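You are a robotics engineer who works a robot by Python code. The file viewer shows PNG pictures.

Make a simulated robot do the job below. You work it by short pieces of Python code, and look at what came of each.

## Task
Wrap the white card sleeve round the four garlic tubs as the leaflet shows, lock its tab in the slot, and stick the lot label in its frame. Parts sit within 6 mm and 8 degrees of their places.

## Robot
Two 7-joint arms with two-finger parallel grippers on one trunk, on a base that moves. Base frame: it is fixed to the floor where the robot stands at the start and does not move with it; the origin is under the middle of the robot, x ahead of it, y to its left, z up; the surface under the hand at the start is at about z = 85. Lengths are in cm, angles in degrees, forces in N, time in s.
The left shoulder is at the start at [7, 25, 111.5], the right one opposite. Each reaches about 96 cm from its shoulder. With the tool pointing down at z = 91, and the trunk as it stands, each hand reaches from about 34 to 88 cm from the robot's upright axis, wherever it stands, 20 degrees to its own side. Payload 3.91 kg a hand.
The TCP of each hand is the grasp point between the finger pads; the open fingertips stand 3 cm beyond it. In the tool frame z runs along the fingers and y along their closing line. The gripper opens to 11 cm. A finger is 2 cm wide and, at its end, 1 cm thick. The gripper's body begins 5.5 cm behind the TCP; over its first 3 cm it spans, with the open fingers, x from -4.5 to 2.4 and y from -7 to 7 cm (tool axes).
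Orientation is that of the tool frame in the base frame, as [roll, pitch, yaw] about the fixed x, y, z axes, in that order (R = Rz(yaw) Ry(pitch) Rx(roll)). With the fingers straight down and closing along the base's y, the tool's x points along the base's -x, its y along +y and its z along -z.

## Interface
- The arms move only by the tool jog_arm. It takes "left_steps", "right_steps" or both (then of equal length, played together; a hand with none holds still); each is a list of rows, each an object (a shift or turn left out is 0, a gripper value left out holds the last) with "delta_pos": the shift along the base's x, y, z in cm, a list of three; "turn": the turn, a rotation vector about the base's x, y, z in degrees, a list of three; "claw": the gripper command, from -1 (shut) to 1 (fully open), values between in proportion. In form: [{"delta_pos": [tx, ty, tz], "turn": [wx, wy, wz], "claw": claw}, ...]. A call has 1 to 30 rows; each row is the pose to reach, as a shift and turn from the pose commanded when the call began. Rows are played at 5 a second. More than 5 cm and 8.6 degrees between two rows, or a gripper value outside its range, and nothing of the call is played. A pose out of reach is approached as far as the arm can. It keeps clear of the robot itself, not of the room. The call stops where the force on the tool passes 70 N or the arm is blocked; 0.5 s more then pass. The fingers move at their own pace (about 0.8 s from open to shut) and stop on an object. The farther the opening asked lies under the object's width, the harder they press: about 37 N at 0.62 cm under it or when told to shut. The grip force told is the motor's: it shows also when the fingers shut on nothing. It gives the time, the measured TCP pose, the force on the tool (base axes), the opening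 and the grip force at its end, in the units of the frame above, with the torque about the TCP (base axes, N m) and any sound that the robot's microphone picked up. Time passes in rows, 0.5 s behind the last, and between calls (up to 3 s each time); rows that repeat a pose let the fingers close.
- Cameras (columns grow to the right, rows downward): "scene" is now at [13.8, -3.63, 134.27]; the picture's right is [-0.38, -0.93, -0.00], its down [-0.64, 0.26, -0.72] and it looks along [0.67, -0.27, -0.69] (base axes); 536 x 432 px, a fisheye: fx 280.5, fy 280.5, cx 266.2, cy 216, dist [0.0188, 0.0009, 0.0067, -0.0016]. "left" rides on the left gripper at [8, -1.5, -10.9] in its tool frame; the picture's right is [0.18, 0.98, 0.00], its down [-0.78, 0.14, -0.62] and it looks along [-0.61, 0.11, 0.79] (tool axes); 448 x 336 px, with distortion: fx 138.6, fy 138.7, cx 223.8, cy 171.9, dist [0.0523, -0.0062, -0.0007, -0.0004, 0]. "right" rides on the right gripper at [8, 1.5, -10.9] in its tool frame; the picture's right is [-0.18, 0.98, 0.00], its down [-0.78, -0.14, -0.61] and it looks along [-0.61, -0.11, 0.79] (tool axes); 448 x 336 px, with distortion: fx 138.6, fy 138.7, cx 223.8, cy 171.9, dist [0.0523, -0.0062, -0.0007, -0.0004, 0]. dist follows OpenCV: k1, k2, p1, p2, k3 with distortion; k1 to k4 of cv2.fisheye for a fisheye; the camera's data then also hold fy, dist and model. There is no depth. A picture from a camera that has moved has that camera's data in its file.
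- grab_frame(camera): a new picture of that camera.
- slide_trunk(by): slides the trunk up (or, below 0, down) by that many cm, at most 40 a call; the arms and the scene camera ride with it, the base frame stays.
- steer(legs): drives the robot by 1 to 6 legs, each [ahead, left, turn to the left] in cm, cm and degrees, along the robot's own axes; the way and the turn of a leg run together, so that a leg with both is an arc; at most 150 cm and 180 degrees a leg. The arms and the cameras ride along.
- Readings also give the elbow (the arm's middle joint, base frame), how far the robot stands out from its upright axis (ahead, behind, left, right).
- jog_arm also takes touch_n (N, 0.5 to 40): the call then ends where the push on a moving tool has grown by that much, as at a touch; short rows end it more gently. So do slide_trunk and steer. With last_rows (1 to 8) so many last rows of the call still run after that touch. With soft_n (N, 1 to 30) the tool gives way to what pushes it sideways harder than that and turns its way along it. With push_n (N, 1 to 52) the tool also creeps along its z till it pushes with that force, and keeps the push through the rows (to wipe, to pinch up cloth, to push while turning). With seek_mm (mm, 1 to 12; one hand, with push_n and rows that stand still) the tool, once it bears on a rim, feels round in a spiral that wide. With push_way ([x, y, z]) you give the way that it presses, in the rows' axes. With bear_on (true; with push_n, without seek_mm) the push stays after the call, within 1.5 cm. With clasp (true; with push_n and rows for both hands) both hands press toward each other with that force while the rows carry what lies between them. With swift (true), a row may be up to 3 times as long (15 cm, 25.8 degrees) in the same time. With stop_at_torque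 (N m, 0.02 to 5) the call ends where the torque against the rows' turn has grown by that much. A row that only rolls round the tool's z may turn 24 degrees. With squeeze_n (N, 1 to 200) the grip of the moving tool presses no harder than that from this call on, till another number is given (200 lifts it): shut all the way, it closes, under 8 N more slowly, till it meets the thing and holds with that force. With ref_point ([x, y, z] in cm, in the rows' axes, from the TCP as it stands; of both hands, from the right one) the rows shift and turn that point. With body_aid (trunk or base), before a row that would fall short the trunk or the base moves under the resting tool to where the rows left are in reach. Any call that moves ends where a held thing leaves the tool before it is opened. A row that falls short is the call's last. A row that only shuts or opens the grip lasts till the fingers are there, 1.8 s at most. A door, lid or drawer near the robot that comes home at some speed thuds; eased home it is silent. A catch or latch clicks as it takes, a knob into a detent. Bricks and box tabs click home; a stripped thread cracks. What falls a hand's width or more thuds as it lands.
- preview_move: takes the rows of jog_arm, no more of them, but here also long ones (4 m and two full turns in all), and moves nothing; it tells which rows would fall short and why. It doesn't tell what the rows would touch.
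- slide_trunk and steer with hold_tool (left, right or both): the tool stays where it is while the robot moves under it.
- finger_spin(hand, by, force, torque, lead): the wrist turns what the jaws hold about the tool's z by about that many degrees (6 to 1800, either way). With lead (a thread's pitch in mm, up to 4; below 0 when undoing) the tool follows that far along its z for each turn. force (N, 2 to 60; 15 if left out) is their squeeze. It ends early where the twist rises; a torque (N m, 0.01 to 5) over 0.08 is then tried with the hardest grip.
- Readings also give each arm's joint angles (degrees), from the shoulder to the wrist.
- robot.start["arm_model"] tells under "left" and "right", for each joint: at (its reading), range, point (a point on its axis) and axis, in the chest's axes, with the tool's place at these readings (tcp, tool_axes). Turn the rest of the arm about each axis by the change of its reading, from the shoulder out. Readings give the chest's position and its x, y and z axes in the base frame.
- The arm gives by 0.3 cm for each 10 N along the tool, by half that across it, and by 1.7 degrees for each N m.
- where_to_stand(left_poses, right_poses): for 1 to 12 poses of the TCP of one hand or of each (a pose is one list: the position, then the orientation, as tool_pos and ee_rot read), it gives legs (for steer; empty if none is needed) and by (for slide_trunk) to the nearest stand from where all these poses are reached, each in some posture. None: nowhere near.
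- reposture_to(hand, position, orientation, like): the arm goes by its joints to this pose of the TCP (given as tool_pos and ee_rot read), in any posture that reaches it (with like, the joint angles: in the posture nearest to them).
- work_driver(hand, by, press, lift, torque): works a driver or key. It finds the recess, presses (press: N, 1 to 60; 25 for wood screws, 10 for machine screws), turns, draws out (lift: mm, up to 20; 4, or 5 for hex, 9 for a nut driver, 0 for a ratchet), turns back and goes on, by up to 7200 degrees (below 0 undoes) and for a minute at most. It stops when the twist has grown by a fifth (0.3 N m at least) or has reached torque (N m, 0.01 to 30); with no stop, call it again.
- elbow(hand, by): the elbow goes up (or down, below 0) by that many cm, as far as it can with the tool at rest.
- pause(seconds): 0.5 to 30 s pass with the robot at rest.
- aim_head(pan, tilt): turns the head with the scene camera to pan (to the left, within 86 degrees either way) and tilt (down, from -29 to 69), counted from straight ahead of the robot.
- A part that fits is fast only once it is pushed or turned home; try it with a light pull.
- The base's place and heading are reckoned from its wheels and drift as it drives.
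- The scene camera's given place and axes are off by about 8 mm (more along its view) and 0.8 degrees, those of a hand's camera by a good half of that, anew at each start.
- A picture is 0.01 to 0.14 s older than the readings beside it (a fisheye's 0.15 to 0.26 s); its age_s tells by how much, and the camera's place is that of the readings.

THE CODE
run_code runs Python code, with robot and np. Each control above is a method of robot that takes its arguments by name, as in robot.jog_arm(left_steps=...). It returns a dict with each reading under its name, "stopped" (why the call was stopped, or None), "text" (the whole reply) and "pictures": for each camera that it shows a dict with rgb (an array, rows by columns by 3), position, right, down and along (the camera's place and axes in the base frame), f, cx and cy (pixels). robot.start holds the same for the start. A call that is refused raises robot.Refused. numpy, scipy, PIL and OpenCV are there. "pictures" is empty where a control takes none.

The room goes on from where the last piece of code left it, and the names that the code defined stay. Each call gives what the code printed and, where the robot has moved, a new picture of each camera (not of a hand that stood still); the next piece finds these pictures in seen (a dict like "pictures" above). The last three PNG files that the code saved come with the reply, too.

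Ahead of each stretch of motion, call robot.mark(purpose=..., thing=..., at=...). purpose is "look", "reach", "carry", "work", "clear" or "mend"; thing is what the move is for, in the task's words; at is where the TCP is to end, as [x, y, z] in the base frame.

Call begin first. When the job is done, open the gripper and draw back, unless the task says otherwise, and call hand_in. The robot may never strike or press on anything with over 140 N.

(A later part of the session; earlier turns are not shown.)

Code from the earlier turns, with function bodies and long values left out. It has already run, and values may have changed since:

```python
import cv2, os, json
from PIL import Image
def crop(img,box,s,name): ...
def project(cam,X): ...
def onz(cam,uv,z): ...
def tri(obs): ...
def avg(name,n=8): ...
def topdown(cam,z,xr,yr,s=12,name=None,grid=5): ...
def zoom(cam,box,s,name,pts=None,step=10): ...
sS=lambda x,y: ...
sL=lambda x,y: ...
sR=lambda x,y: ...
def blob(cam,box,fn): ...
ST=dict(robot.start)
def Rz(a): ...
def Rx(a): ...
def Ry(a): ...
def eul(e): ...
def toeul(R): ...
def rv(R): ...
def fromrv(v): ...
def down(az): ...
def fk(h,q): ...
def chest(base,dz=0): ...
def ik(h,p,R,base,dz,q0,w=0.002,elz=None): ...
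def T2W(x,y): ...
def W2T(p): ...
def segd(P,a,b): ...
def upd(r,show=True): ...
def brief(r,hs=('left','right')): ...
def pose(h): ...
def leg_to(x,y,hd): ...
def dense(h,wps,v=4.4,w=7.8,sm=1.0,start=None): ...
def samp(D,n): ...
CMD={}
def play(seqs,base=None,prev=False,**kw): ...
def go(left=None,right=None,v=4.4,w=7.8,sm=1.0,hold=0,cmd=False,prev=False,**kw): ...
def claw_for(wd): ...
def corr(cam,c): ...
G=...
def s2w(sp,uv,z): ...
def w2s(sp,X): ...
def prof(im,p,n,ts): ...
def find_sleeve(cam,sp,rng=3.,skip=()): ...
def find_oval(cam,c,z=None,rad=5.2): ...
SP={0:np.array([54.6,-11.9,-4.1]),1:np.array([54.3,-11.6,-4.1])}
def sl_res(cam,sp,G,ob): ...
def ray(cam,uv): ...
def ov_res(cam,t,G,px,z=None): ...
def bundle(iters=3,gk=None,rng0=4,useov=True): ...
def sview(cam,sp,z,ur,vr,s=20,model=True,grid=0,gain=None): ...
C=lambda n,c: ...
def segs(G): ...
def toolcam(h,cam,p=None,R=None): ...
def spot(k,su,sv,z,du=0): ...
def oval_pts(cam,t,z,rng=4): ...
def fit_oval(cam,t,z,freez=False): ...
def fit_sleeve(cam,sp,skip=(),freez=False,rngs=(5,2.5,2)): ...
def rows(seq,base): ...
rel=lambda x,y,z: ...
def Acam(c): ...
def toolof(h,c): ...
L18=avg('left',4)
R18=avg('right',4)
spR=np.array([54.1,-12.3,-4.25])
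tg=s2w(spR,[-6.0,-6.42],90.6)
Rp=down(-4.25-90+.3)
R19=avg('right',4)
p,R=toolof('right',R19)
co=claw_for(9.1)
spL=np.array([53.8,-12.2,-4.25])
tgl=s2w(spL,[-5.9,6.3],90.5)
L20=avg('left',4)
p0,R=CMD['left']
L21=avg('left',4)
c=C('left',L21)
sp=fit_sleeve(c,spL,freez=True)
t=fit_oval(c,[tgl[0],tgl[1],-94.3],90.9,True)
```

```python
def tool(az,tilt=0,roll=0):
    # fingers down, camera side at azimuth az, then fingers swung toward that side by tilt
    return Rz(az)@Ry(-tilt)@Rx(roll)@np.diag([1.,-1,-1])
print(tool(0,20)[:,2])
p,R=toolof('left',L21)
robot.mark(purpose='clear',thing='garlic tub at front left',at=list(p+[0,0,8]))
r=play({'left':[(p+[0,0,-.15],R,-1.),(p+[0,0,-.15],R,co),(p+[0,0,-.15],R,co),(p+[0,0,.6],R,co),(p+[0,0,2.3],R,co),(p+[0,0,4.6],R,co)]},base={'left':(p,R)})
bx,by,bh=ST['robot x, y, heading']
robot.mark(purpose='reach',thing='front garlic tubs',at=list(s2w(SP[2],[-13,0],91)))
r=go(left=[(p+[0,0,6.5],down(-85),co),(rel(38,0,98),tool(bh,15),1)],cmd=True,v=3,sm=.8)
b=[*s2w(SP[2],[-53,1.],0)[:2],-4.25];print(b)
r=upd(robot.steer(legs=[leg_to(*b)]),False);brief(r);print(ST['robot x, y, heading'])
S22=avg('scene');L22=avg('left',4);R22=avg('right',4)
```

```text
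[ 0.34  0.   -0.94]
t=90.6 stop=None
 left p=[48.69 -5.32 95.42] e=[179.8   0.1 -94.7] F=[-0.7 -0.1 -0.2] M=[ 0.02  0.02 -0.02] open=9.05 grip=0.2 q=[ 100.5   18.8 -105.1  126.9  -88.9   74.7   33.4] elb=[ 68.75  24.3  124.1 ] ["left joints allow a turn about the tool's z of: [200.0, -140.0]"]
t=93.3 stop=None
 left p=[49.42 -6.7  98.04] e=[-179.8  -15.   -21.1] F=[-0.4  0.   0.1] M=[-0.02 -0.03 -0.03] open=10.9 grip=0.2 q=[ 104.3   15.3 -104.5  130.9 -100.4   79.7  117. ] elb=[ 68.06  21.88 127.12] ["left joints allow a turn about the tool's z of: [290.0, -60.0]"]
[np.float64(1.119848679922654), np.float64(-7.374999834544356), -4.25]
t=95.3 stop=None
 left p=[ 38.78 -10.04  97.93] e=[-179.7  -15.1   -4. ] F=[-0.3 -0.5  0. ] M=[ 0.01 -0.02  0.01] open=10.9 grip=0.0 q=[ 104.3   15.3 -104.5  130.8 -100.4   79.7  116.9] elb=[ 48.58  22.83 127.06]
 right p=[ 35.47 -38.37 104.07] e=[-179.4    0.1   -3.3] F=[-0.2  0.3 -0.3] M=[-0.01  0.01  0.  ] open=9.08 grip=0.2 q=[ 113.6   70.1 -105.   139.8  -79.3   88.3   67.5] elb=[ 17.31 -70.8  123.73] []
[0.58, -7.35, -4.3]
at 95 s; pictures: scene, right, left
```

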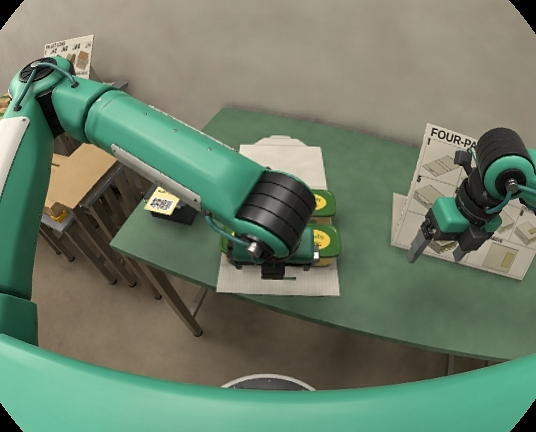

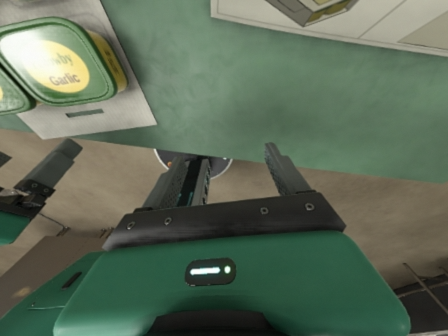

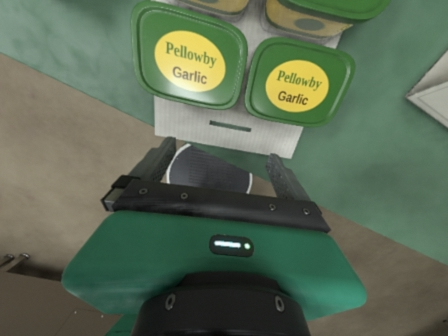

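```python
for n,c in(('scene',S22),('left',L22),('right',R22)):
    c=C(n,c);sp=fit_sleeve(c,SP[2],rngs=(7,4,2,2));print(n,sp)
    for uv in((4.7,6.4),(4.65,-6.6),(-5.7,6.5),(-5.7,-6.5)):
        try:
            t=fit_oval(c,[*s2w(sp[0],uv,0)[:2],-94],sp[0][3]+5.8)
            if t[1]>20: print('   ',t,w2s(sp[0],[*t[0][:2],0]))
        except Exception as e: pass
print(toolof('left',L22))
```

```text
scene (array([ 53.71, -12.76,  -4.42,  85.08]), 71, 0.14)
    (array([ 58.37, -19.86, -93.64,  90.88]), 24, 0.16) [ 5.19 -6.72  0.  ]
    (array([ 47.55, -18.9 , -90.77,  90.88]), 26, 0.17) [-5.66 -6.6   0.  ]
left (array([ 53.62, -12.33,  -4.48,  85.08]), 44, 0.1)
    (array([ 48.51,  -5.42, -94.32,  90.88]), 55, 0.09) [-5.63  6.48  0.  ]
    (array([ 47.5 , -18.68, -94.24,  90.88]), 60, 0.07) [-5.6  -6.81  0.  ]
right (array([ 53.54, -12.35,  -4.45,  85.08]), 42, 0.07)
    (array([ 47.41, -18.26, -93.64,  90.88]), 43, 0.08) [-5.65 -6.37  0.  ]
(array([ 38.68, -10.01,  98.1 ]), array([[ 0.96, -0.07,  0.26],
       [-0.07, -1.  , -0.01],
       [ 0.26, -0.01, -0.97]]))
at 95 s; pictures: none, as the robot has not moved
```

```python
SP[3]=np.array([53.62,-12.38,-4.45]);K=3
SW=lambda u,v,z:s2w(SP[K],[u,v],z)
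CMD['left']=toolof('left',L22);Rt=tool(SP[K][2],20)
def report(n,c,uvs=((4.7,6.4),(4.65,-6.6),(-3.9,6.5),(-3.9,-6.5)),skip=()):
    c=C(n,c);sp=fit_sleeve(c,SP[K],skip=skip,rngs=(5,3,2));print(n,sp)
    for uv in uvs:
        try:
            t=fit_oval(c,[*s2w(sp[0],uv,0)[:2],-94],sp[0][3]+5.8)
            if t[1]>15: print('   ',t,w2s(sp[0],[*t[0][:2],0]))
        except Exception as e: pass
robot.mark(purpose='work',thing='slide front garlic tubs onto their outlines',at=list(SW(-10.1,-.05,89.7)))
r=go(left=[(SW(-13.4,-.05,92),Rt,1),(SW(-13,-.05,89.7),Rt,1)],cmd=True,v=2.5,sm=.6)
r=go(left=[(SW(-10.1,-.05,89.7),Rt,1)],cmd=True,v=.45,sm=.5,hold=2)
L23=avg('left',4);report('left',L23);R23=avg('right',4);report('right',R23)
```

```text
t=96.6 stop=None
 left p=[ 40.68 -11.39  89.68] e=[179.6 -19.9  -4.1] F=[0.6 0.3 0.1] M=[ 0.01  0.04 -0.01] open=10.9 grip=0.1 q=[  96.7   11.1 -113.8  126.6 -117.    77.5  121.4] elb=[ 49.49  20.1  121.87] ["left joints allow a turn about the tool's z of: [240.0, -80.0]"]
t=98.7 stop=None
 left p=[ 43.64 -11.57  89.54] e=[179.6 -19.8  -4.2] F=[-3.2 -0.2  0.1] M=[ 0.04  0.03 -0.04] open=10.9 grip=0.0 q=[  97.5   12.5 -114.   122.9 -115.7   75.   116.6] elb=[ 49.06  21.1  121.97] ["left joints allow a turn about the tool's z of: [260.0, -90.0]"]
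left (array([ 53.67, -12.55,  -5.29,  85.08]), 10, 0.16)
    (array([ 49.65,  -5.55, -89.56,  90.88]), 55, 0.12) [-4.65  6.59  0.  ]
    (array([ 48.67, -18.89, -99.02,  90.88]), 60, 0.13) [-4.39 -6.78  0.  ]
right (array([ 53.58, -12.3 ,  -4.14,  85.08]), 13, 0.07)
    (array([ 48.69, -18.46, -98.74,  90.88]), 33, 0.06) [-4.44 -6.49  0.  ]
at 99 s; pictures: scene, left
```

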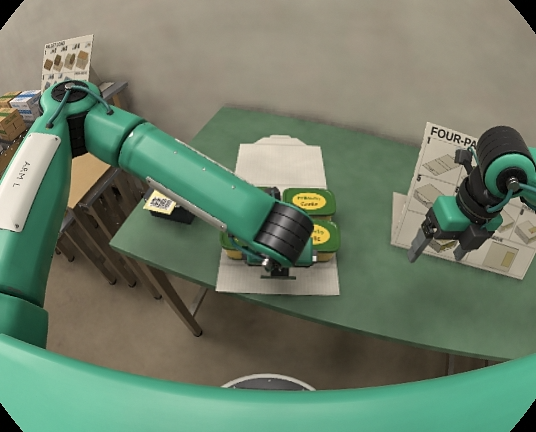

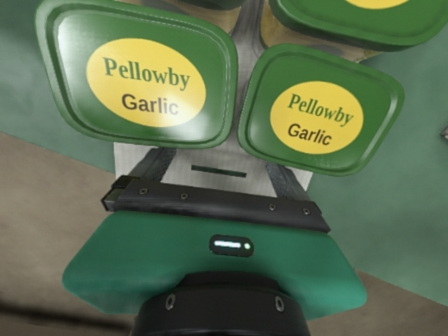

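```python
def tipw(ue,ve,side,yaw):
    R=tool(SP[K][2]+yaw,20); o=Rz(yaw)@[1.97,6*side,0]
    return (SW(ue-o[0],ve-o[1],89.7),R,1)
r=go(left=[(SW(-10.7,0,89.7),Rt,1),tipw(-8.75,8.1,1,-7),tipw(-7.5,8.1,1,-7)],cmd=True,v=.8,w=3.5,sm=.3,hold=1)
L24=avg('left',4);report('left',L24)
for t0 in([49.9,-5.6,-92],[48.7,-18.9,-99]): t=fit_oval(C('left',L24),t0,90.88);print(t,w2s(SP[K],[*t[0][:2],0]))
```

```text
t=100.4 stop=None
 left p=[43.76 -9.   89.57] e=[179.9 -19.6 -10.9] F=[-1.5  0.3 -0.2] M=[0.02 0.   0.08] open=10.9 grip=0.1 q=[  98.1   16.9 -116.3  126.2 -118.6   71.6  110. ] elb=[ 48.57  24.05 122.75] ["left joints allow a turn about the tool's z of: [310.0, -100.0]"]
left (array([ 53.62, -12.45,  -4.71,  85.08]), 13, 0.13)
    (array([ 50.28,  -5.64, -93.57,  90.89]), 53, 0.34) [-3.89  6.52  0.  ]
    (array([ 48.71, -19.1 , -98.98,  90.89]), 60, 0.4) [-4.36 -7.03  0.  ]
(array([ 50.28,  -5.64, -93.57,  90.89]), 53, 0.35) [-3.85  6.46  0.  ]
(array([ 48.71, -19.11, -98.98,  90.89]), 60, 0.4) [-4.38 -7.09  0.  ]
at 100 s; pictures: scene, left
```

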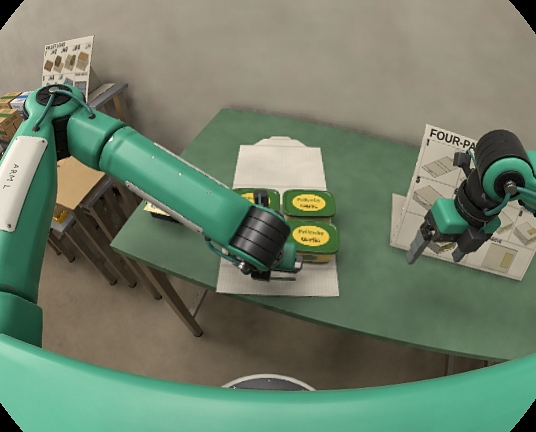

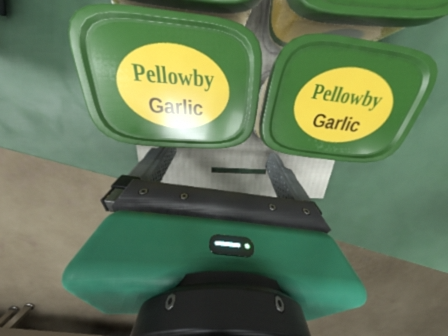

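```python
r=go(left=[tipw(-8.3,8.1,1,-5),(SW(-11,0,89.7),Rt,1),tipw(-8.7,-8.3,-1,7)],cmd=True,v=2,w=6,sm=.4)
r=go(left=[tipw(-7.52,-8.3,-1,7)],cmd=True,v=.5,sm=.4)
L25=avg('left',4);R25=avg('right',4)
for n,c in(('left',L25),('right',R25)):
  for t0 in([50.2,-5.6,-93.5],[49.3,-18.9,-95]):
    try: t=fit_oval(C(n,c),t0,90.88,True);print(n,t,w2s(SP[K],[*t[0][:2],0]))
    except Exception: pass
```

```text
t=101.7 stop=None
 left p=[ 42.28 -14.02  89.56] e=[-179.9  -19.9    2.7] F=[-0.2  0.1  0. ] M=[0.02 0.   0.02] open=10.9 grip=0.1 q=[  96.     7.1 -112.2  120.3 -113.4   79.4  125. ] elb=[ 49.66  17.25 121.04] ["left joints allow a turn about the tool's z of: [310.0, -70.0]"]
t=102.7 stop=None
 left p=[ 43.45 -14.06  89.54] e=[-179.9  -19.8    2.5] F=[-1.3  0.5  0.1] M=[ 0.02  0.01 -0.06] open=10.9 grip=0.1 q=[  96.1    7.9 -112.1  119.  -113.    78.7  122.9] elb=[ 49.2   17.59 121.21] ["left joints allow a turn about the tool's z of: [300.0, -70.0]"]
left (array([ 50.41,  -5.49, -93.13,  90.83]), 37, 0.06) [-3.73  6.62  0.  ]
left (array([ 49.48, -18.86, -94.47,  90.93]), 60, 0.12) [-3.62 -6.78  0.  ]
right (array([ 49.29, -18.57, -93.54,  90.91]), 28, 0.04) [-3.84 -6.5   0.  ]
at 103 s; pictures: scene, left
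```

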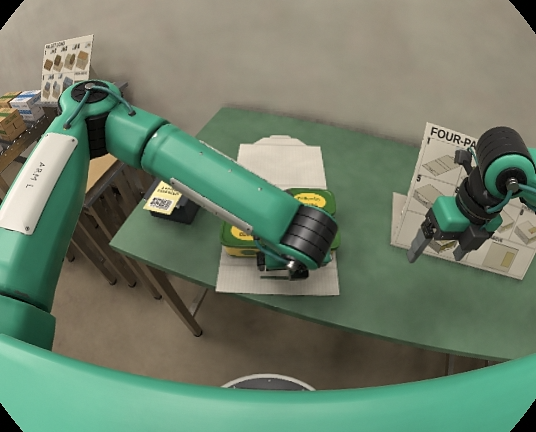

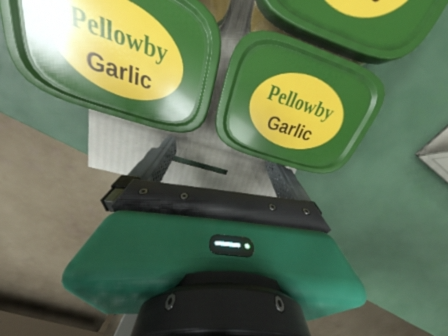

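```python
a=sview(C('scene',S22),SP[K],84.95,(-20,-8),(2,18),36,grid=1);b=sview(C('left',L22),SP[K],84.95,(-20,-8),(2,18),36,grid=1)
Image.fromarray(np.hstack([a,b])).save('a.png')
def edge_pose(ue,ve,ze,tilt,yaw=0,claw=-1):
    # pose that puts the middle of the closed tip's front edge at (ue,ve,ze)
    R=tool(SP[K][2]+yaw,tilt); return (SW(ue,ve,ze)-R@[1,0,3],R,claw)
HU,HZ=-9.25,85.0
def wall_tip(th,be=35):
    t=np.radians(th);b=np.radians(be);d=np.interp(th,[0,8,90-be],[.95,.95,1.7])
    if th<=90-be: return np.array([HU,HZ])+6.58*np.array([-np.cos(t),np.sin(t)])+d*np.array([np.sin(b),-np.cos(b)])+.1*np.array([-np.sin(t),-np.cos(t)])
    return np.array([HU,HZ])+4.88*np.array([-np.cos(t),np.sin(t)])+.1*np.array([-np.sin(t),-np.cos(t)])
wp=[edge_pose(-11,-2,90,24,0,.3),edge_pose(-15,8,89.5,32),edge_pose(-17.5,13.1,87,35),edge_pose(-17,13.1,83.6,35),edge_pose(-15.3,13.1,83.6,35)]
go(left=wp,cmd=True,prev=True)
b=ST['robot x, y, heading']
print(ik('left',wp[-1][0],wp[-1][1],b,6,np.array(ST['left_joint angles'])))
for th in range(0,101,10): print(th,wall_tip(th))
```

```text
preview 9 left hand would fall short: row 6, 7, 8, 9 (row 6: joint 4 at its end (1 is at the shoulder); short by 2.8 cm and 2.0 degrees; the last pose is in reach with the trunk moved by 5.0 cm; with body_aid the robot looks for a place from which the rows are in reach)
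(array([  91.11,   21.29, -131.86,  143.  , -149.2 ,   90.11,  134.76]), np.float64(1.1132224118293885), array([[  8.96,   9.34, 117.43],
       [  9.53,  16.88, 117.42],
       [ 21.  ,  20.39, 117.67],
       [ 48.25,  27.14, 116.93],
       [ 42.39,  18.5 , 111.01],
       [ 26.7 ,   1.8 , 100.6 ],
       [ 29.81,   1.73,  96.06]]))
0 [-15.29  84.12]
10 [-15.18  85.24]
20 [-14.81  86.22]
30 [-14.25  87.14]
40 [-13.52  87.96]
50 [-12.63  88.65]
60 [-11.78  89.18]
70 [-11.01  89.55]
80 [-10.2   89.79]
90 [-9.35 89.88]
100 [-8.5  89.82]
at 103 s; pictures: scene, a.png
```

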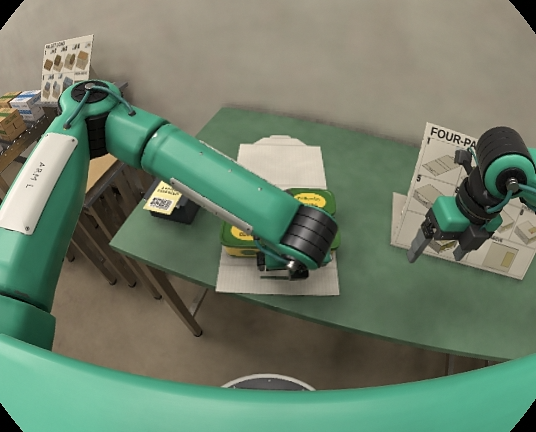

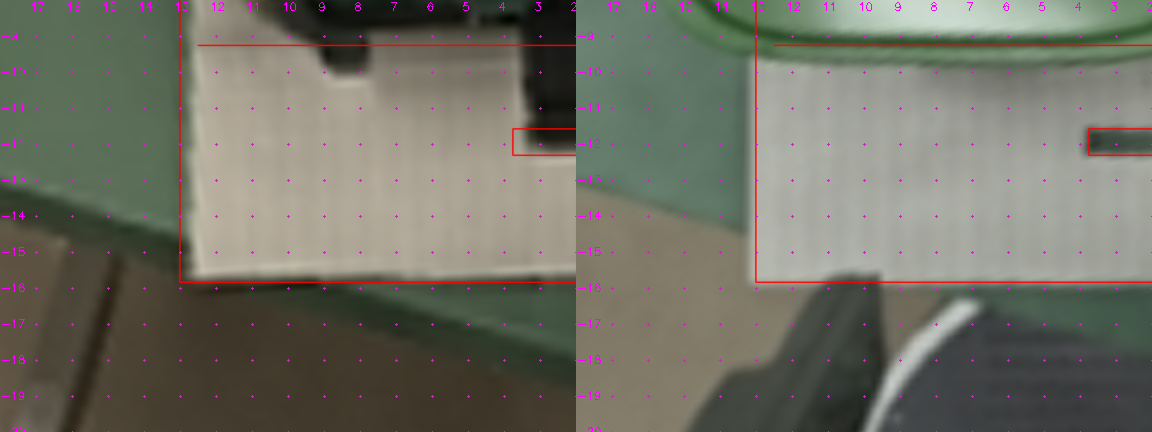

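```python
def corner_pose(ue,ve,ze,tilt,yaw=0,claw=-1):
    # right end of the closed tip's front edge at (ue,ve,ze)
    R=tool(SP[K][2]+yaw,tilt); return (SW(ue,ve,ze)-R@[1,1,3],R,claw)
print(tool(0,0)[:,1])
wp=[edge_pose(-10.5,-2,89.5,24,8,.3),corner_pose(-14.5,8,89,32,18),corner_pose(-16.8,11.9,86.6,35,24),corner_pose(-16.6,11.9,83.7,35,24)]
pv=go(left=wp,cmd=True,v=3,prev=True)
robot.mark(purpose='reach',thing='slot wall of the sleeve',at=list(wp[-1][0]))
if 'fall short' not in pv['text']:
    r=go(left=wp,cmd=True,v=3,sm=.6)
    L26=avg('left',4);S26=avg('scene',4);R26=avg('right',4)
    print(toolof('left',L26)[0],wp[-1][0])
    for n,c in(('scene',S26),('left',L26),('right',R26)): report(n,c)
    zoom(L26,(140,60,310,200),6,'a.png')
```

```text
[ 0. -1.  0.]
preview 10 every row is in reach
t=105.1 stop=None
 left p=[35.54  0.99 85.36] e=[179.7 -35.1  19.5] F=[-0.5 -0.2  0.4] M=[-0.01  0.01 -0.02] open=0.03 grip=29.3 q=[  90.5   10.8 -129.1  140.2 -133.5   99.1  161.6] elb=[ 49.54  19.82 117.32] ["left joints allow a turn about the tool's z of: [360.0, -30.0]"]
[35.55  0.88 85.53] [35.27  0.86 85.58]
scene (array([ 53.78, -12.56,  -4.44,  85.08]), 126, 0.15)
    (array([ 59.42,  -6.65, -94.33,  90.88]), 60, 0.37) [5.17 6.33 0.  ]
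    (array([ 58.45, -19.72, -93.81,  90.88]), 60, 0.29) [ 5.21 -6.78  0.  ]
    (array([ 50.49,  -5.8 , -93.7 ,  90.88]), 60, 0.25) [-3.8   6.49  0.  ]
    (array([ 49.58, -18.99, -94.41,  90.88]), 60, 0.31) [-3.69 -6.74  0.  ]
left (array([ 53.92, -12.37,  -4.29,  85.08]), 73, 0.21)
right (array([ 53.61, -12.34,  -4.42,  85.08]), 70, 0.09)
    (array([ 49.3 , -18.52, -93.58,  90.88]), 26, 0.04) [-3.83 -6.5   0.  ]
at 105 s; pictures: scene, left, a.png
```

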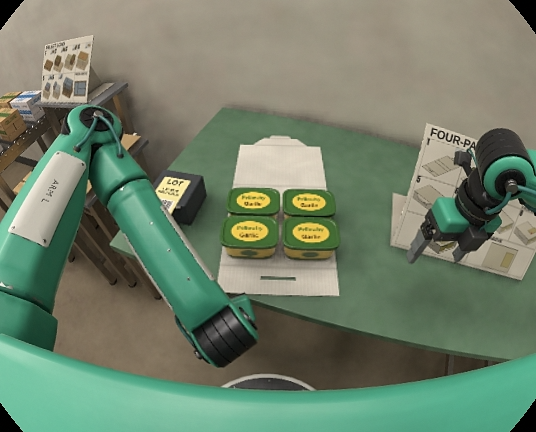

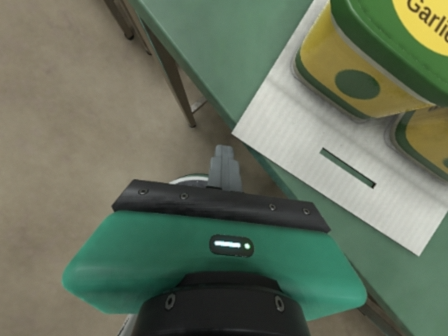

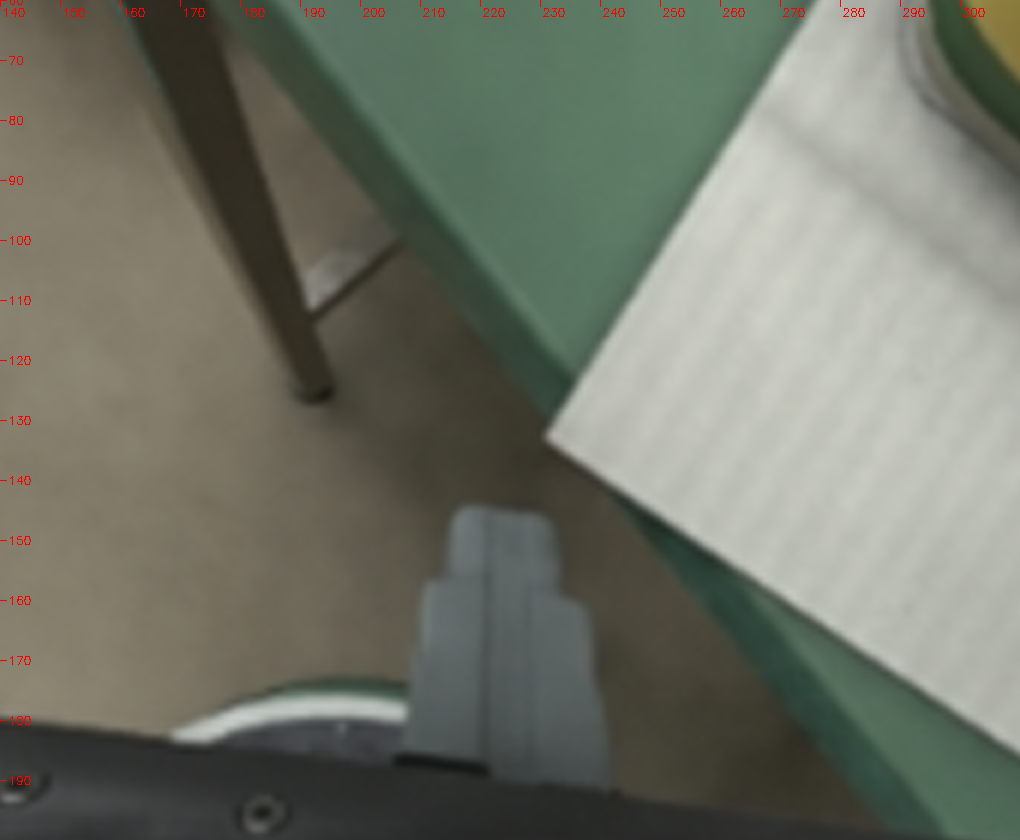

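```python
c=C('left',L26);p,R=toolof('left',L26)
corner=onz(c,np.array([230.9,132.8]),85.05);print(w2s(SP[K],corner))
for uv in((140+400/6,60+185/6),(140+572/6,60+380/6),(140+760/6,60+590/6)): print('table edge',w2s(SP[K],onz(c,np.array(uv),84.9)))
print('tip',w2s(SP[K],p+R@[1,1,3]),w2s(SP[K],p+R@[1,-1,3]),project(c,p+R@[1,1,3]),project(c,p+R@[1,-1,3]))
print(w2s(SP[K],CMD['left'][0]+CMD['left'][1]@[1,1,3]))
```

```text
[-15.56  13.02  85.05]
table edge [-13.44  17.28  84.9 ]
table edge [-14.44  13.15  84.9 ]
table edge [-15.64   8.24  84.9 ]
tip [-16.31  11.92  83.65] [-17.12  13.75  83.64] [233.45 146.44] [216.32 143.54]
[-16.6  11.9  83.7]
at 105 s; pictures: none, as the robot has not moved
```

```python
robot.mark(purpose='work',thing='fold the slot wall up',at=list(SW(-12,5,91)))
wp=[corner_pose(-15.3,12.2,83.75,35,24)]
for th in(0,8,16,24,32,40):
    u,z=wall_tip(th);wp.append(corner_pose(u,np.interp(th,[8,40],[12.2,10.5]),z,35,np.interp(th,[8,40],[24,15])))
r=go(left=wp,cmd=True,v=.7,w=3,sm=.3,hold=2)
L27=avg('left',4);R27=avg('right',4);S27=avg('scene',4)
zoom(R27,(0,20,200,170),5,'a.png')
```

```text
t=107.6 stop=None
 left p=[38.48 -0.15 89.55] e=[180.  -34.6  10.8] F=[-3.5  2.  -5.1] M=[0.07 0.12 0.07] open=0.03 grip=28.5 q=[  98.4   14.5 -125.9  141.6 -131.8   92.7  149.4] elb=[ 48.89  22.62 122.67] ["left joints allow a turn about the tool's z of: [150.0, -50.0]"]
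at 108 s; pictures: scene, left, a.png
```

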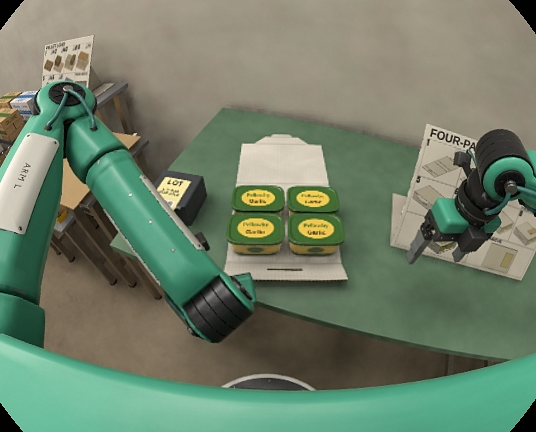

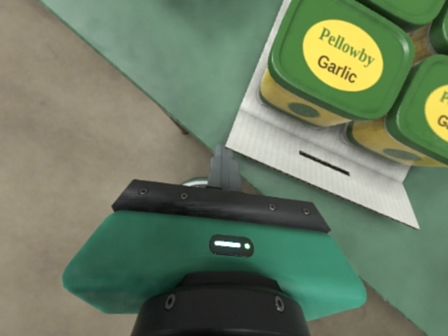

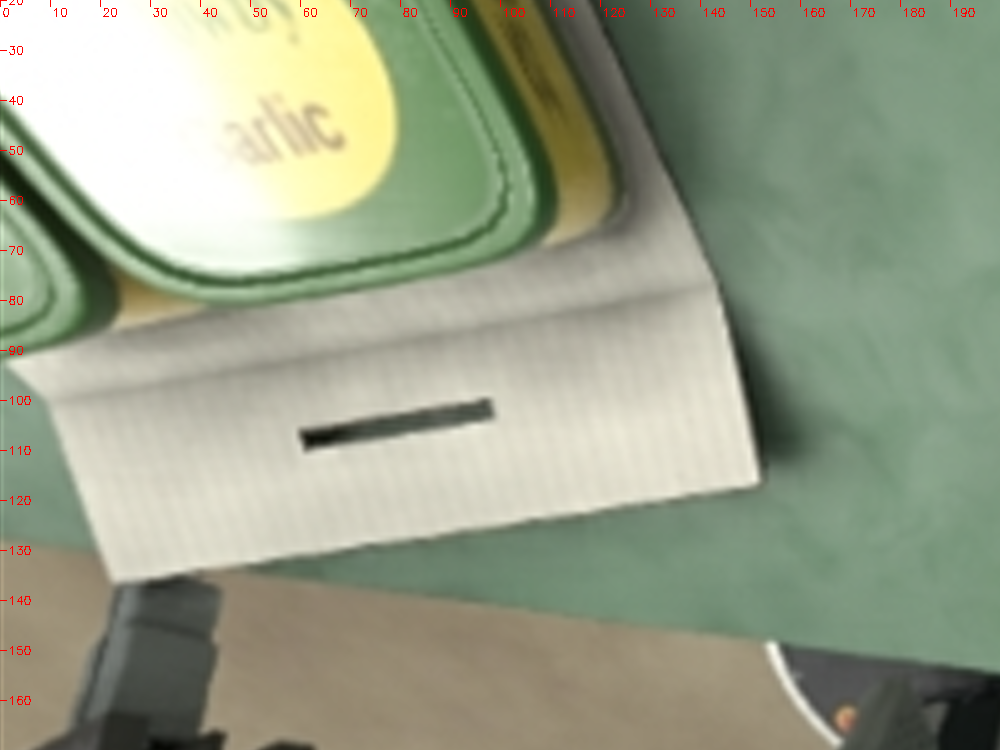

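```python
def chain(ang,G=G):
    """hinge points (u,h) of the sleeve: ang = c1,c2,c3,c4,c5; h over the card's flat top"""
    h=G['Lb']/2;a1=np.radians(ang[0]);F=np.array([-h-G['H1']*np.cos(a1),G['H1']*np.sin(a1)])
    P=[np.array([h,0.])];a=0
    for L_,t in zip((G['H2'],G['Lt'],G['Lf'],G['Ltab']),ang[1:]):
        a+=np.radians(t);P.append(P[-1]+L_*np.array([np.cos(a),np.sin(a)]))
    return F,np.array([-h,0.]),P
def wire(ang):
    F,c1,P=chain(ang);w=G['W']/2;q=lambda p,v:np.array([p[0],v,p[1]]);S=[]
    pts=[F,c1,P[0],P[1],P[2]]
    for a,b in zip(pts[:-1],pts[1:]):
        for s in(-1,1): S.append((q(a,s*w),q(b,s*w)))
    for a in pts: S.append((q(a,-w),q(a,w)))
    for s in(-1,1):
        S.append((q(P[2],s*G['Wf0']/2),q(P[3],s*G['Wf1']/2)));S.append((q(P[3],s*G['Wt']/2),q(P[4],s*(G['Wt']/2-.3))))
    S.append((q(P[3],-G['Wf1']/2),q(P[3],G['Wf1']/2)));S.append((q(P[4],-G['Wt']/2+.3),q(P[4],G['Wt']/2-.3)))
    d=(F-c1)/G['H1'];a=c1+d*(G['us']-G['hs']/2);b=c1+d*(G['us']+G['hs']/2);v=G['Ws']/2
    S+= [(q(a,-v),q(a,v)),(q(b,-v),q(b,v)),(q(a,-v),q(b,-v)),(q(a,v),q(b,v))]
    return np.array(S)
def to_world(P,sp,tilt=(0,0),z=None):
    return P@(Rz(sp[2])@Ry(tilt[0])@Rx(tilt[1])).T+[sp[0],sp[1],G['z'] if z is None else z]
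def overlay(cam,box,s,sp,ang,name=None,tilt=(0,0),z=None,step=20):
    im=zoom(cam,box,s,None,step=step)
    for a,b in to_world(wire(ang),sp,tilt,z):
        uv=project(cam,a+(b-a)*np.linspace(0,1,15)[:,None]);uv=(uv-box[:2])*s
        if np.abs(uv).max()<8000: cv2.polylines(im,[np.round(uv*8).astype(np.int32)],False,(255,0,0),1,cv2.LINE_AA,3)
    if name: Image.fromarray(im).save(name)
    return im
cs,cl,cr=C('scene',S27),C('left',L27),C('right',R27)
for nm,o in dict(FL=[(cl,[226.5,146.]),(cr,[22.5,136.2])],FR=[(cl,[419.5,229.5]),(cr,[152,116.6])],c1R=[(cl,[403,182.]),(cr,[143,76.5])],c1L=[(cl,[240.,113]),(cr,[10.5,100.3])]).items():
    X,e=tri([(c,np.array(u,float)) for c,u in o]);print(nm,w2s(SP[K],X),e)
for uv in((5,5),(5,-8),(-3.5,5),(-3.5,-8)):
    t=fit_oval(cs,[*SW(*uv,0)[:2],-94],91.2,True);print(t,w2s(SP[K],[*t[0][:2],0]))
zoom(S27,(205,120,365,300),6,'a.png');zoom(L27,(200,0,448,250),4,'b.png')
```

```text
FL [-13.9   11.5   88.39] [array([-0.1,  0.5]), array([-0.4, -0.2])]
FR [-13.48 -14.36  88.31] [array([-0. ,  0.2]), array([-0.1, -0.1])]
c1R [ -7.71 -14.25  85.12] [array([-0.3,  0.6]), array([-0.5, -0.7])]
c1L [-8.51 11.46 85.06] [array([ 0.2, -1.3]), array([1.4, 0.8])]
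(array([ 60.94,  -7.76, -93.45,  90.2 ]), 60, 0.23) [6.94 5.18 0.  ]
(array([ 60.08, -20.97, -92.87,  90.36]), 60, 0.19) [ 7.11 -8.06  0.  ]
(array([ 52.  ,  -7.05, -92.7 ,  90.08]), 60, 0.19) [-2.03  5.19  0.  ]
(array([ 51.23, -20.44, -93.08,  90.18]), 60, 0.23) [-1.76 -8.22  0.  ]
at 108 s; pictures: a.png, b.png
```

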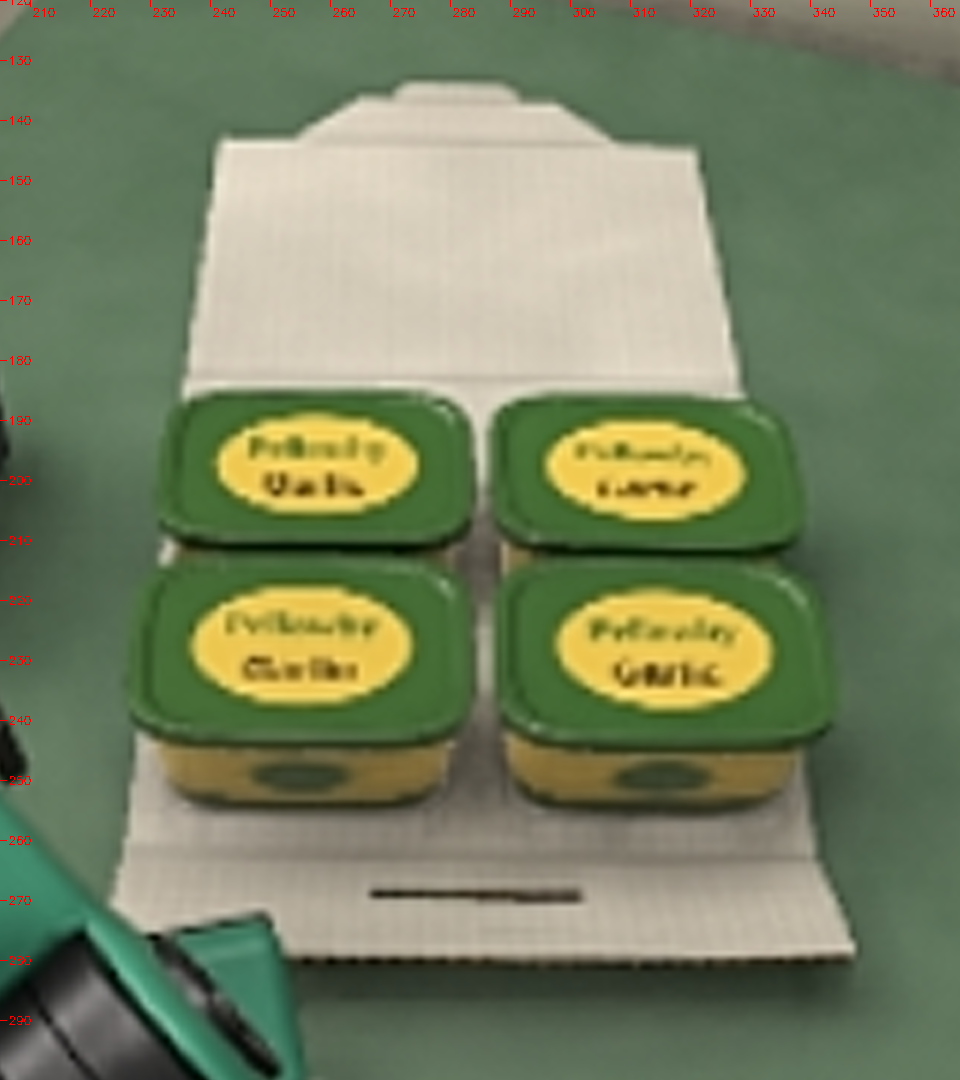

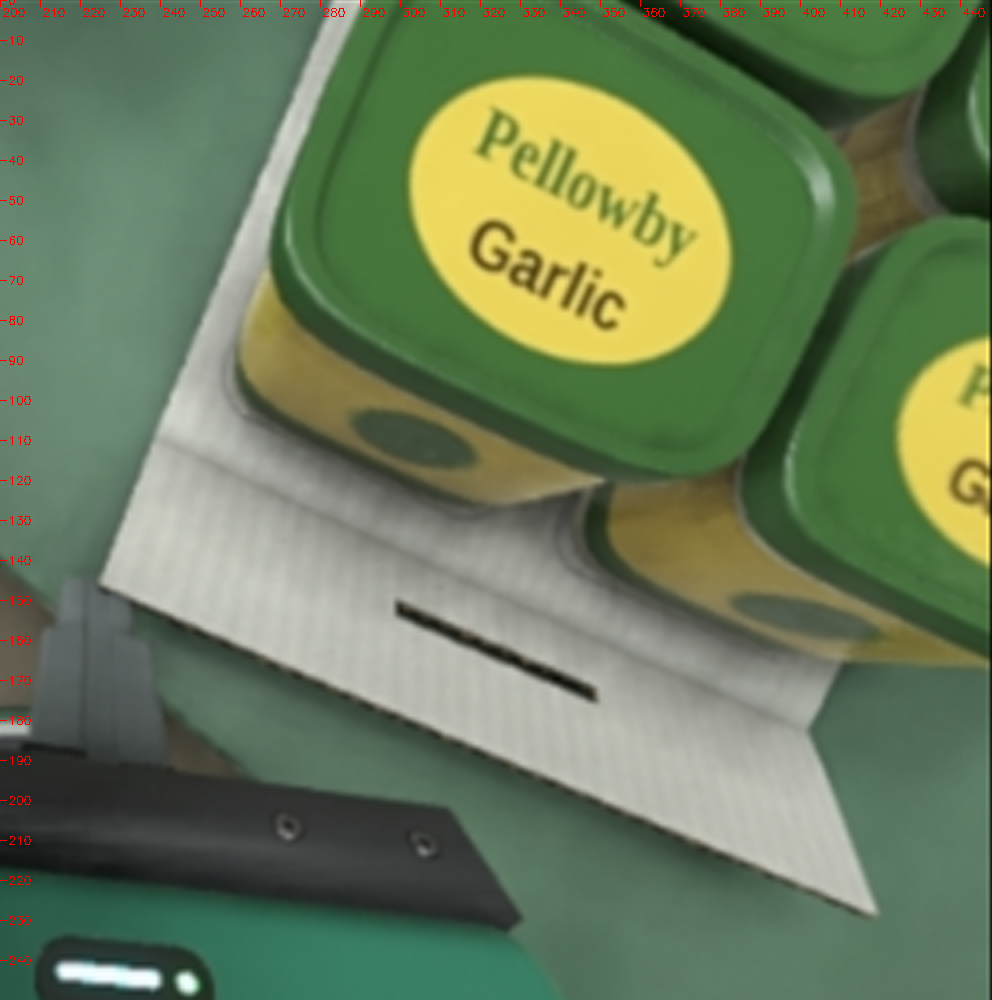

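```python
sp0=np.r_[SW(1.25,-1.4,0)[:2],-3.5]
FRONT=(0,33,34,35,36)
print(len(segs(G)))
for n,c in(('scene',S27),('left',L27),('right',R27)): print(n,fit_sleeve(C(n,c),sp0,skip=FRONT,rngs=(4,3,2)))
SP[4]=fit_sleeve(cs,sp0,skip=FRONT,rngs=(4,3,2))[0][:3]+[-.12,.18,0];K=4;print(SP[4])
CMD['right']=toolof('right',R27)
Rr=tool(SP[K][2]+8,0)
wr=[(SW(2,-15,101),tool(2),.8),(SW(14.5,-2,97),Rr,.8),(SW(15.5,-1,89),Rr,.8)]
pv=go(right=wr,cmd=True,prev=True)
robot.mark(purpose='reach',thing='hold the sleeve down',at=list(SW(15.5,-1,88)))
if 'fall short' not in pv['text']:
    r=go(right=wr,cmd=True,v=4,sm=1)
    robot.mark(purpose='work',thing='hold the sleeve down',at=list(SW(15.5,-1,88)))
    r=go(right=[(SW(15.5,-1,87.3),Rr,.8)],cmd=True,v=.4,sm=.3,touch_n=3)
```

```text
37
scene (array([ 54.83, -13.75,  -3.33,  85.08]), 55, 0.12)
left (array([ 54.73, -13.51,  -3.33,  85.08]), 34, 0.07)
right (array([ 54.6 , -13.92,  -3.28,  85.08]), 26, 0.05)
[ 54.71 -13.57  -3.33]
preview 14 every row is in reach
t=111.8 stop=None
 right p=[ 70.2  -15.46  89.08] e=[179.8   0.    4.4] F=[ 0.6 -0.7 -0.6] M=[ 0.   -0.02 -0.01] open=9.9 grip=0.0 q=[  89.6   11.1 -105.2   65.8  -84.3   75.9   45.5] elb=[ 44.66 -41.33 117.02] ["right joints allow a turn about the tool's z of: [130.0, -210.0]"]
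t=113.2 stop=stopped in row 5 (right hand): the force on the tool changed by as much as was asked; the commanded pose now lies on the row's line, as far along as the tool got
 right p=[ 70.07 -15.76  88.38] e=[180.   -0.1   4.5] F=[-0.9  0.2  0.7] M=[ 0.   -0.02  0.  ] open=9.89 grip=0.0 q=[  89.3   11.  -106.4   65.5  -83.8   74.5   45.2] elb=[ 44.71 -41.64 117.2 ] ["right joints allow a turn about the tool's z of: [130.0, -210.0]", "stopped in row 5 (right hand): the force on the tool changed by as much as was asked; the commanded pose now lies on the row's line, as far along as the tool got"]
at 113 s; pictures: scene, right
```

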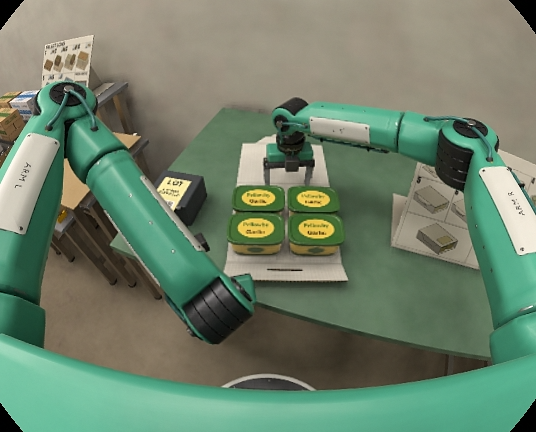

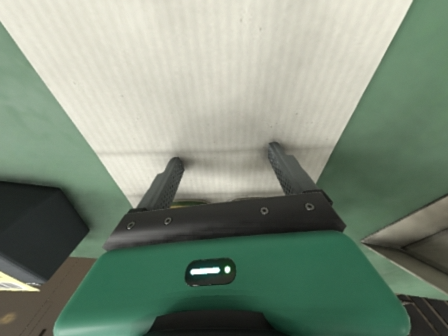

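```python
r=upd(robot.jog_arm(right_steps=[{},{},{},{}],push_n=18,bear_on=True),False);brief(r)
p,R=CMD['left'];print(w2s(SP[K],p+R@[1,1,3]))
robot.mark(purpose='work',thing='fold the slot wall up',at=list(SW(-11,9,92)))
wp=[]
for th in(36,44,52,60,70,80,90,99):
    u,z=wall_tip(th);wp.append(corner_pose(u,np.interp(th,[30,60],[12.,10.3]),z,35,np.interp(th,[30,70],[14,3])))
r=go(left=wp,cmd=True,v=.7,w=3,sm=.3,hold=3);brief(r,['right'])
L28=avg('left',4);S28=avg('scene',4)
```

```text
t=114.2 stop=None
 left p=[38.41 -0.13 89.64] e=[179.8 -35.   10.9] F=[-1.5  0.2 -3.7] M=[-0.02  0.09 -0.02] open=0.03 grip=28.8 q=[  98.2   14.4 -126.   141.6 -132.3   92.8  149.6] elb=[ 48.92  22.36 122.8 ]
 right p=[ 70.07 -15.75  88.36] e=[180.   -0.2   4.5] F=[-3.5 -1.6 17.7] M=[-0.03  0.09 -0.03] open=9.9 grip=0.1 q=[  89.1   10.7 -106.4   64.9  -83.9   74.5   44.8] elb=[ 45.05 -41.09 117.43] ["right joints allow a turn about the tool's z of: [130.0, -210.0]"]
[-14.47  11.89  87.96]
t=117.1 stop=None
 left p=[44.39 -1.39 91.66] e=[179.6 -34.8  -0.1] F=[-5.9  0.8 -0.3] M=[0.03 0.11 0.04] open=0.03 grip=29.3 q=[ 105.2   19.9 -126.9  137.2 -134.2   79.4  132.1] elb=[ 47.45  26.26 127.43] ["left joints allow a turn about the tool's z of: [330.0, -90.0]"]
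t=117.1 stop=None
 right p=[ 70.12 -15.77  88.36] e=[180.   -0.2   4.4] F=[ 0.7 -2.  16.9] M=[-0.03  0.02 -0.02] open=9.9 grip=0.1 q=[  89.1   10.8 -106.4   65.   -84.    74.4   44.9] elb=[ 44.86 -41.42 117.1 ] ["left joints allow a turn about the tool's z of: [330.0, -90.0]"]
at 117 s; pictures: scene, left
```

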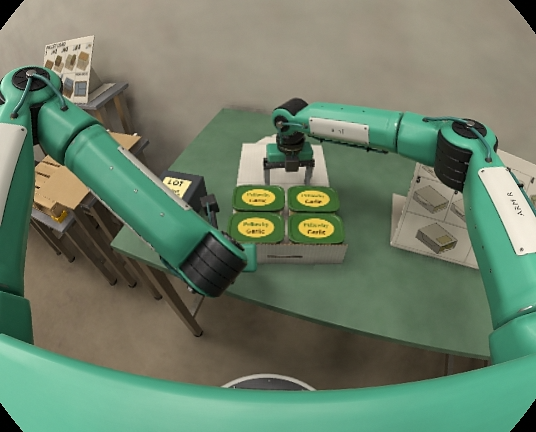

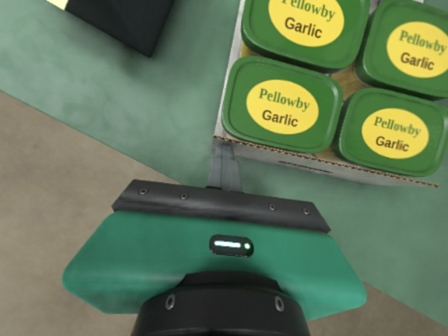

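```python
cl=C('left',L28);cs=C('scene',S28)
print(fit_sleeve(cs,SP[K],skip=FRONT,rngs=(3,2)))
a=overlay(cl,(190,90,448,210),4.5,SP[K],(95,0,0,0,0));b=overlay(cs,(215,220,360,280),8,SP[K],(95,0,0,0,0))
Image.fromarray(np.vstack([a[:,:1160],b[:,:1160]])).save('a.png')
zoom(L28,(190,90,448,210),4.5,'b.png',step=20)
```

```text
(array([ 54.98, -13.73,  -3.65,  85.08]), 27, 0.1)
at 117 s; pictures: a.png, b.png
```

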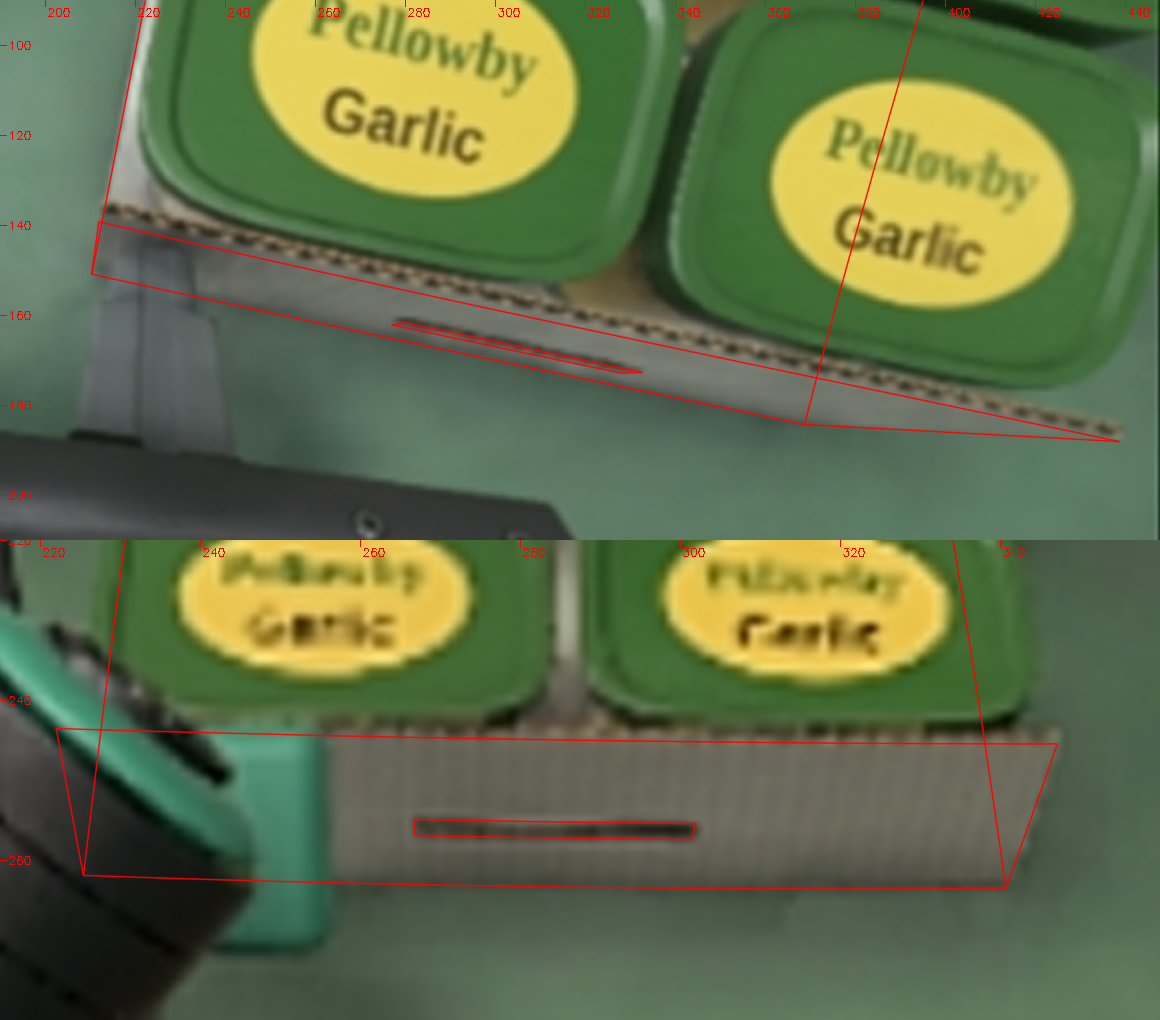

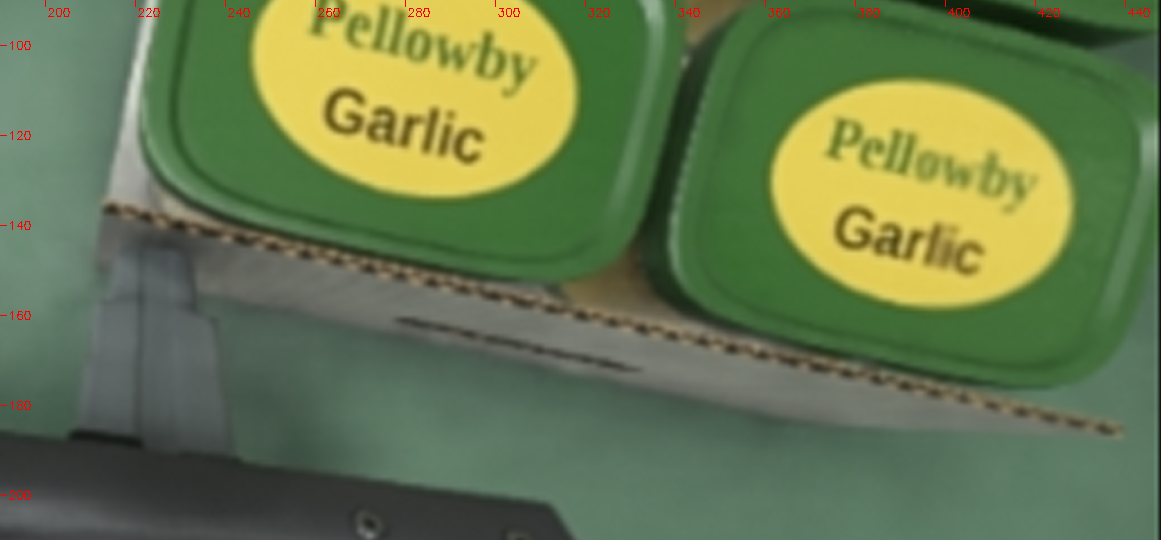

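```python
robot.mark(purpose='clear',thing='slot wall of the sleeve',at=list(SW(-15,11,95)))
wp=[corner_pose(-10.3,10.3,89.8,35,3),corner_pose(-12.5,10.3,89.8,33,3),corner_pose(-13.3,10.3,93,28,0)]
r=go(left=wp,cmd=True,v=1.5,sm=.4,hold=1);brief(r,['right'])
L29=avg('left',4);S29=avg('scene',4)
cl=C('left',L29);cs=C('scene',S29)
a=overlay(cl,(190,60,448,180),4.5,SP[K],(80,0,0,0,0));b=overlay(cs,(215,220,360,280),8,SP[K],(80,0,0,0,0))
Image.fromarray(np.vstack([a[:,:1160],b[:,:1160]])).save('a.png')
```

```text
t=119.6 stop=None
 left p=[40.09 -1.39 95.07] e=[179.9 -28.   -2.8] F=[ 0.2 -0.6 -0.9] M=[ 0.03 -0.02 -0.02] open=0.03 grip=28.7 q=[ 109.3   21.8 -121.3  142.7 -123.    77.3  128.4] elb=[ 46.46  27.64 129.69] ["left joints allow a turn about the tool's z of: [330.0, -70.0]"]
t=119.6 stop=None
 right p=[ 70.12 -15.76  88.36] e=[180.   -0.1   4.4] F=[-1.  -2.5 17.8] M=[-0.07  0.   -0.04] open=9.9 grip=0.0 q=[  89.1   10.8 -106.4   65.   -84.    74.4   44.9] elb=[ 44.7  -41.62 117.17] ["left joints allow a turn about the tool's z of: [330.0, -70.0]"]
at 120 s; pictures: scene, left, a.png
```

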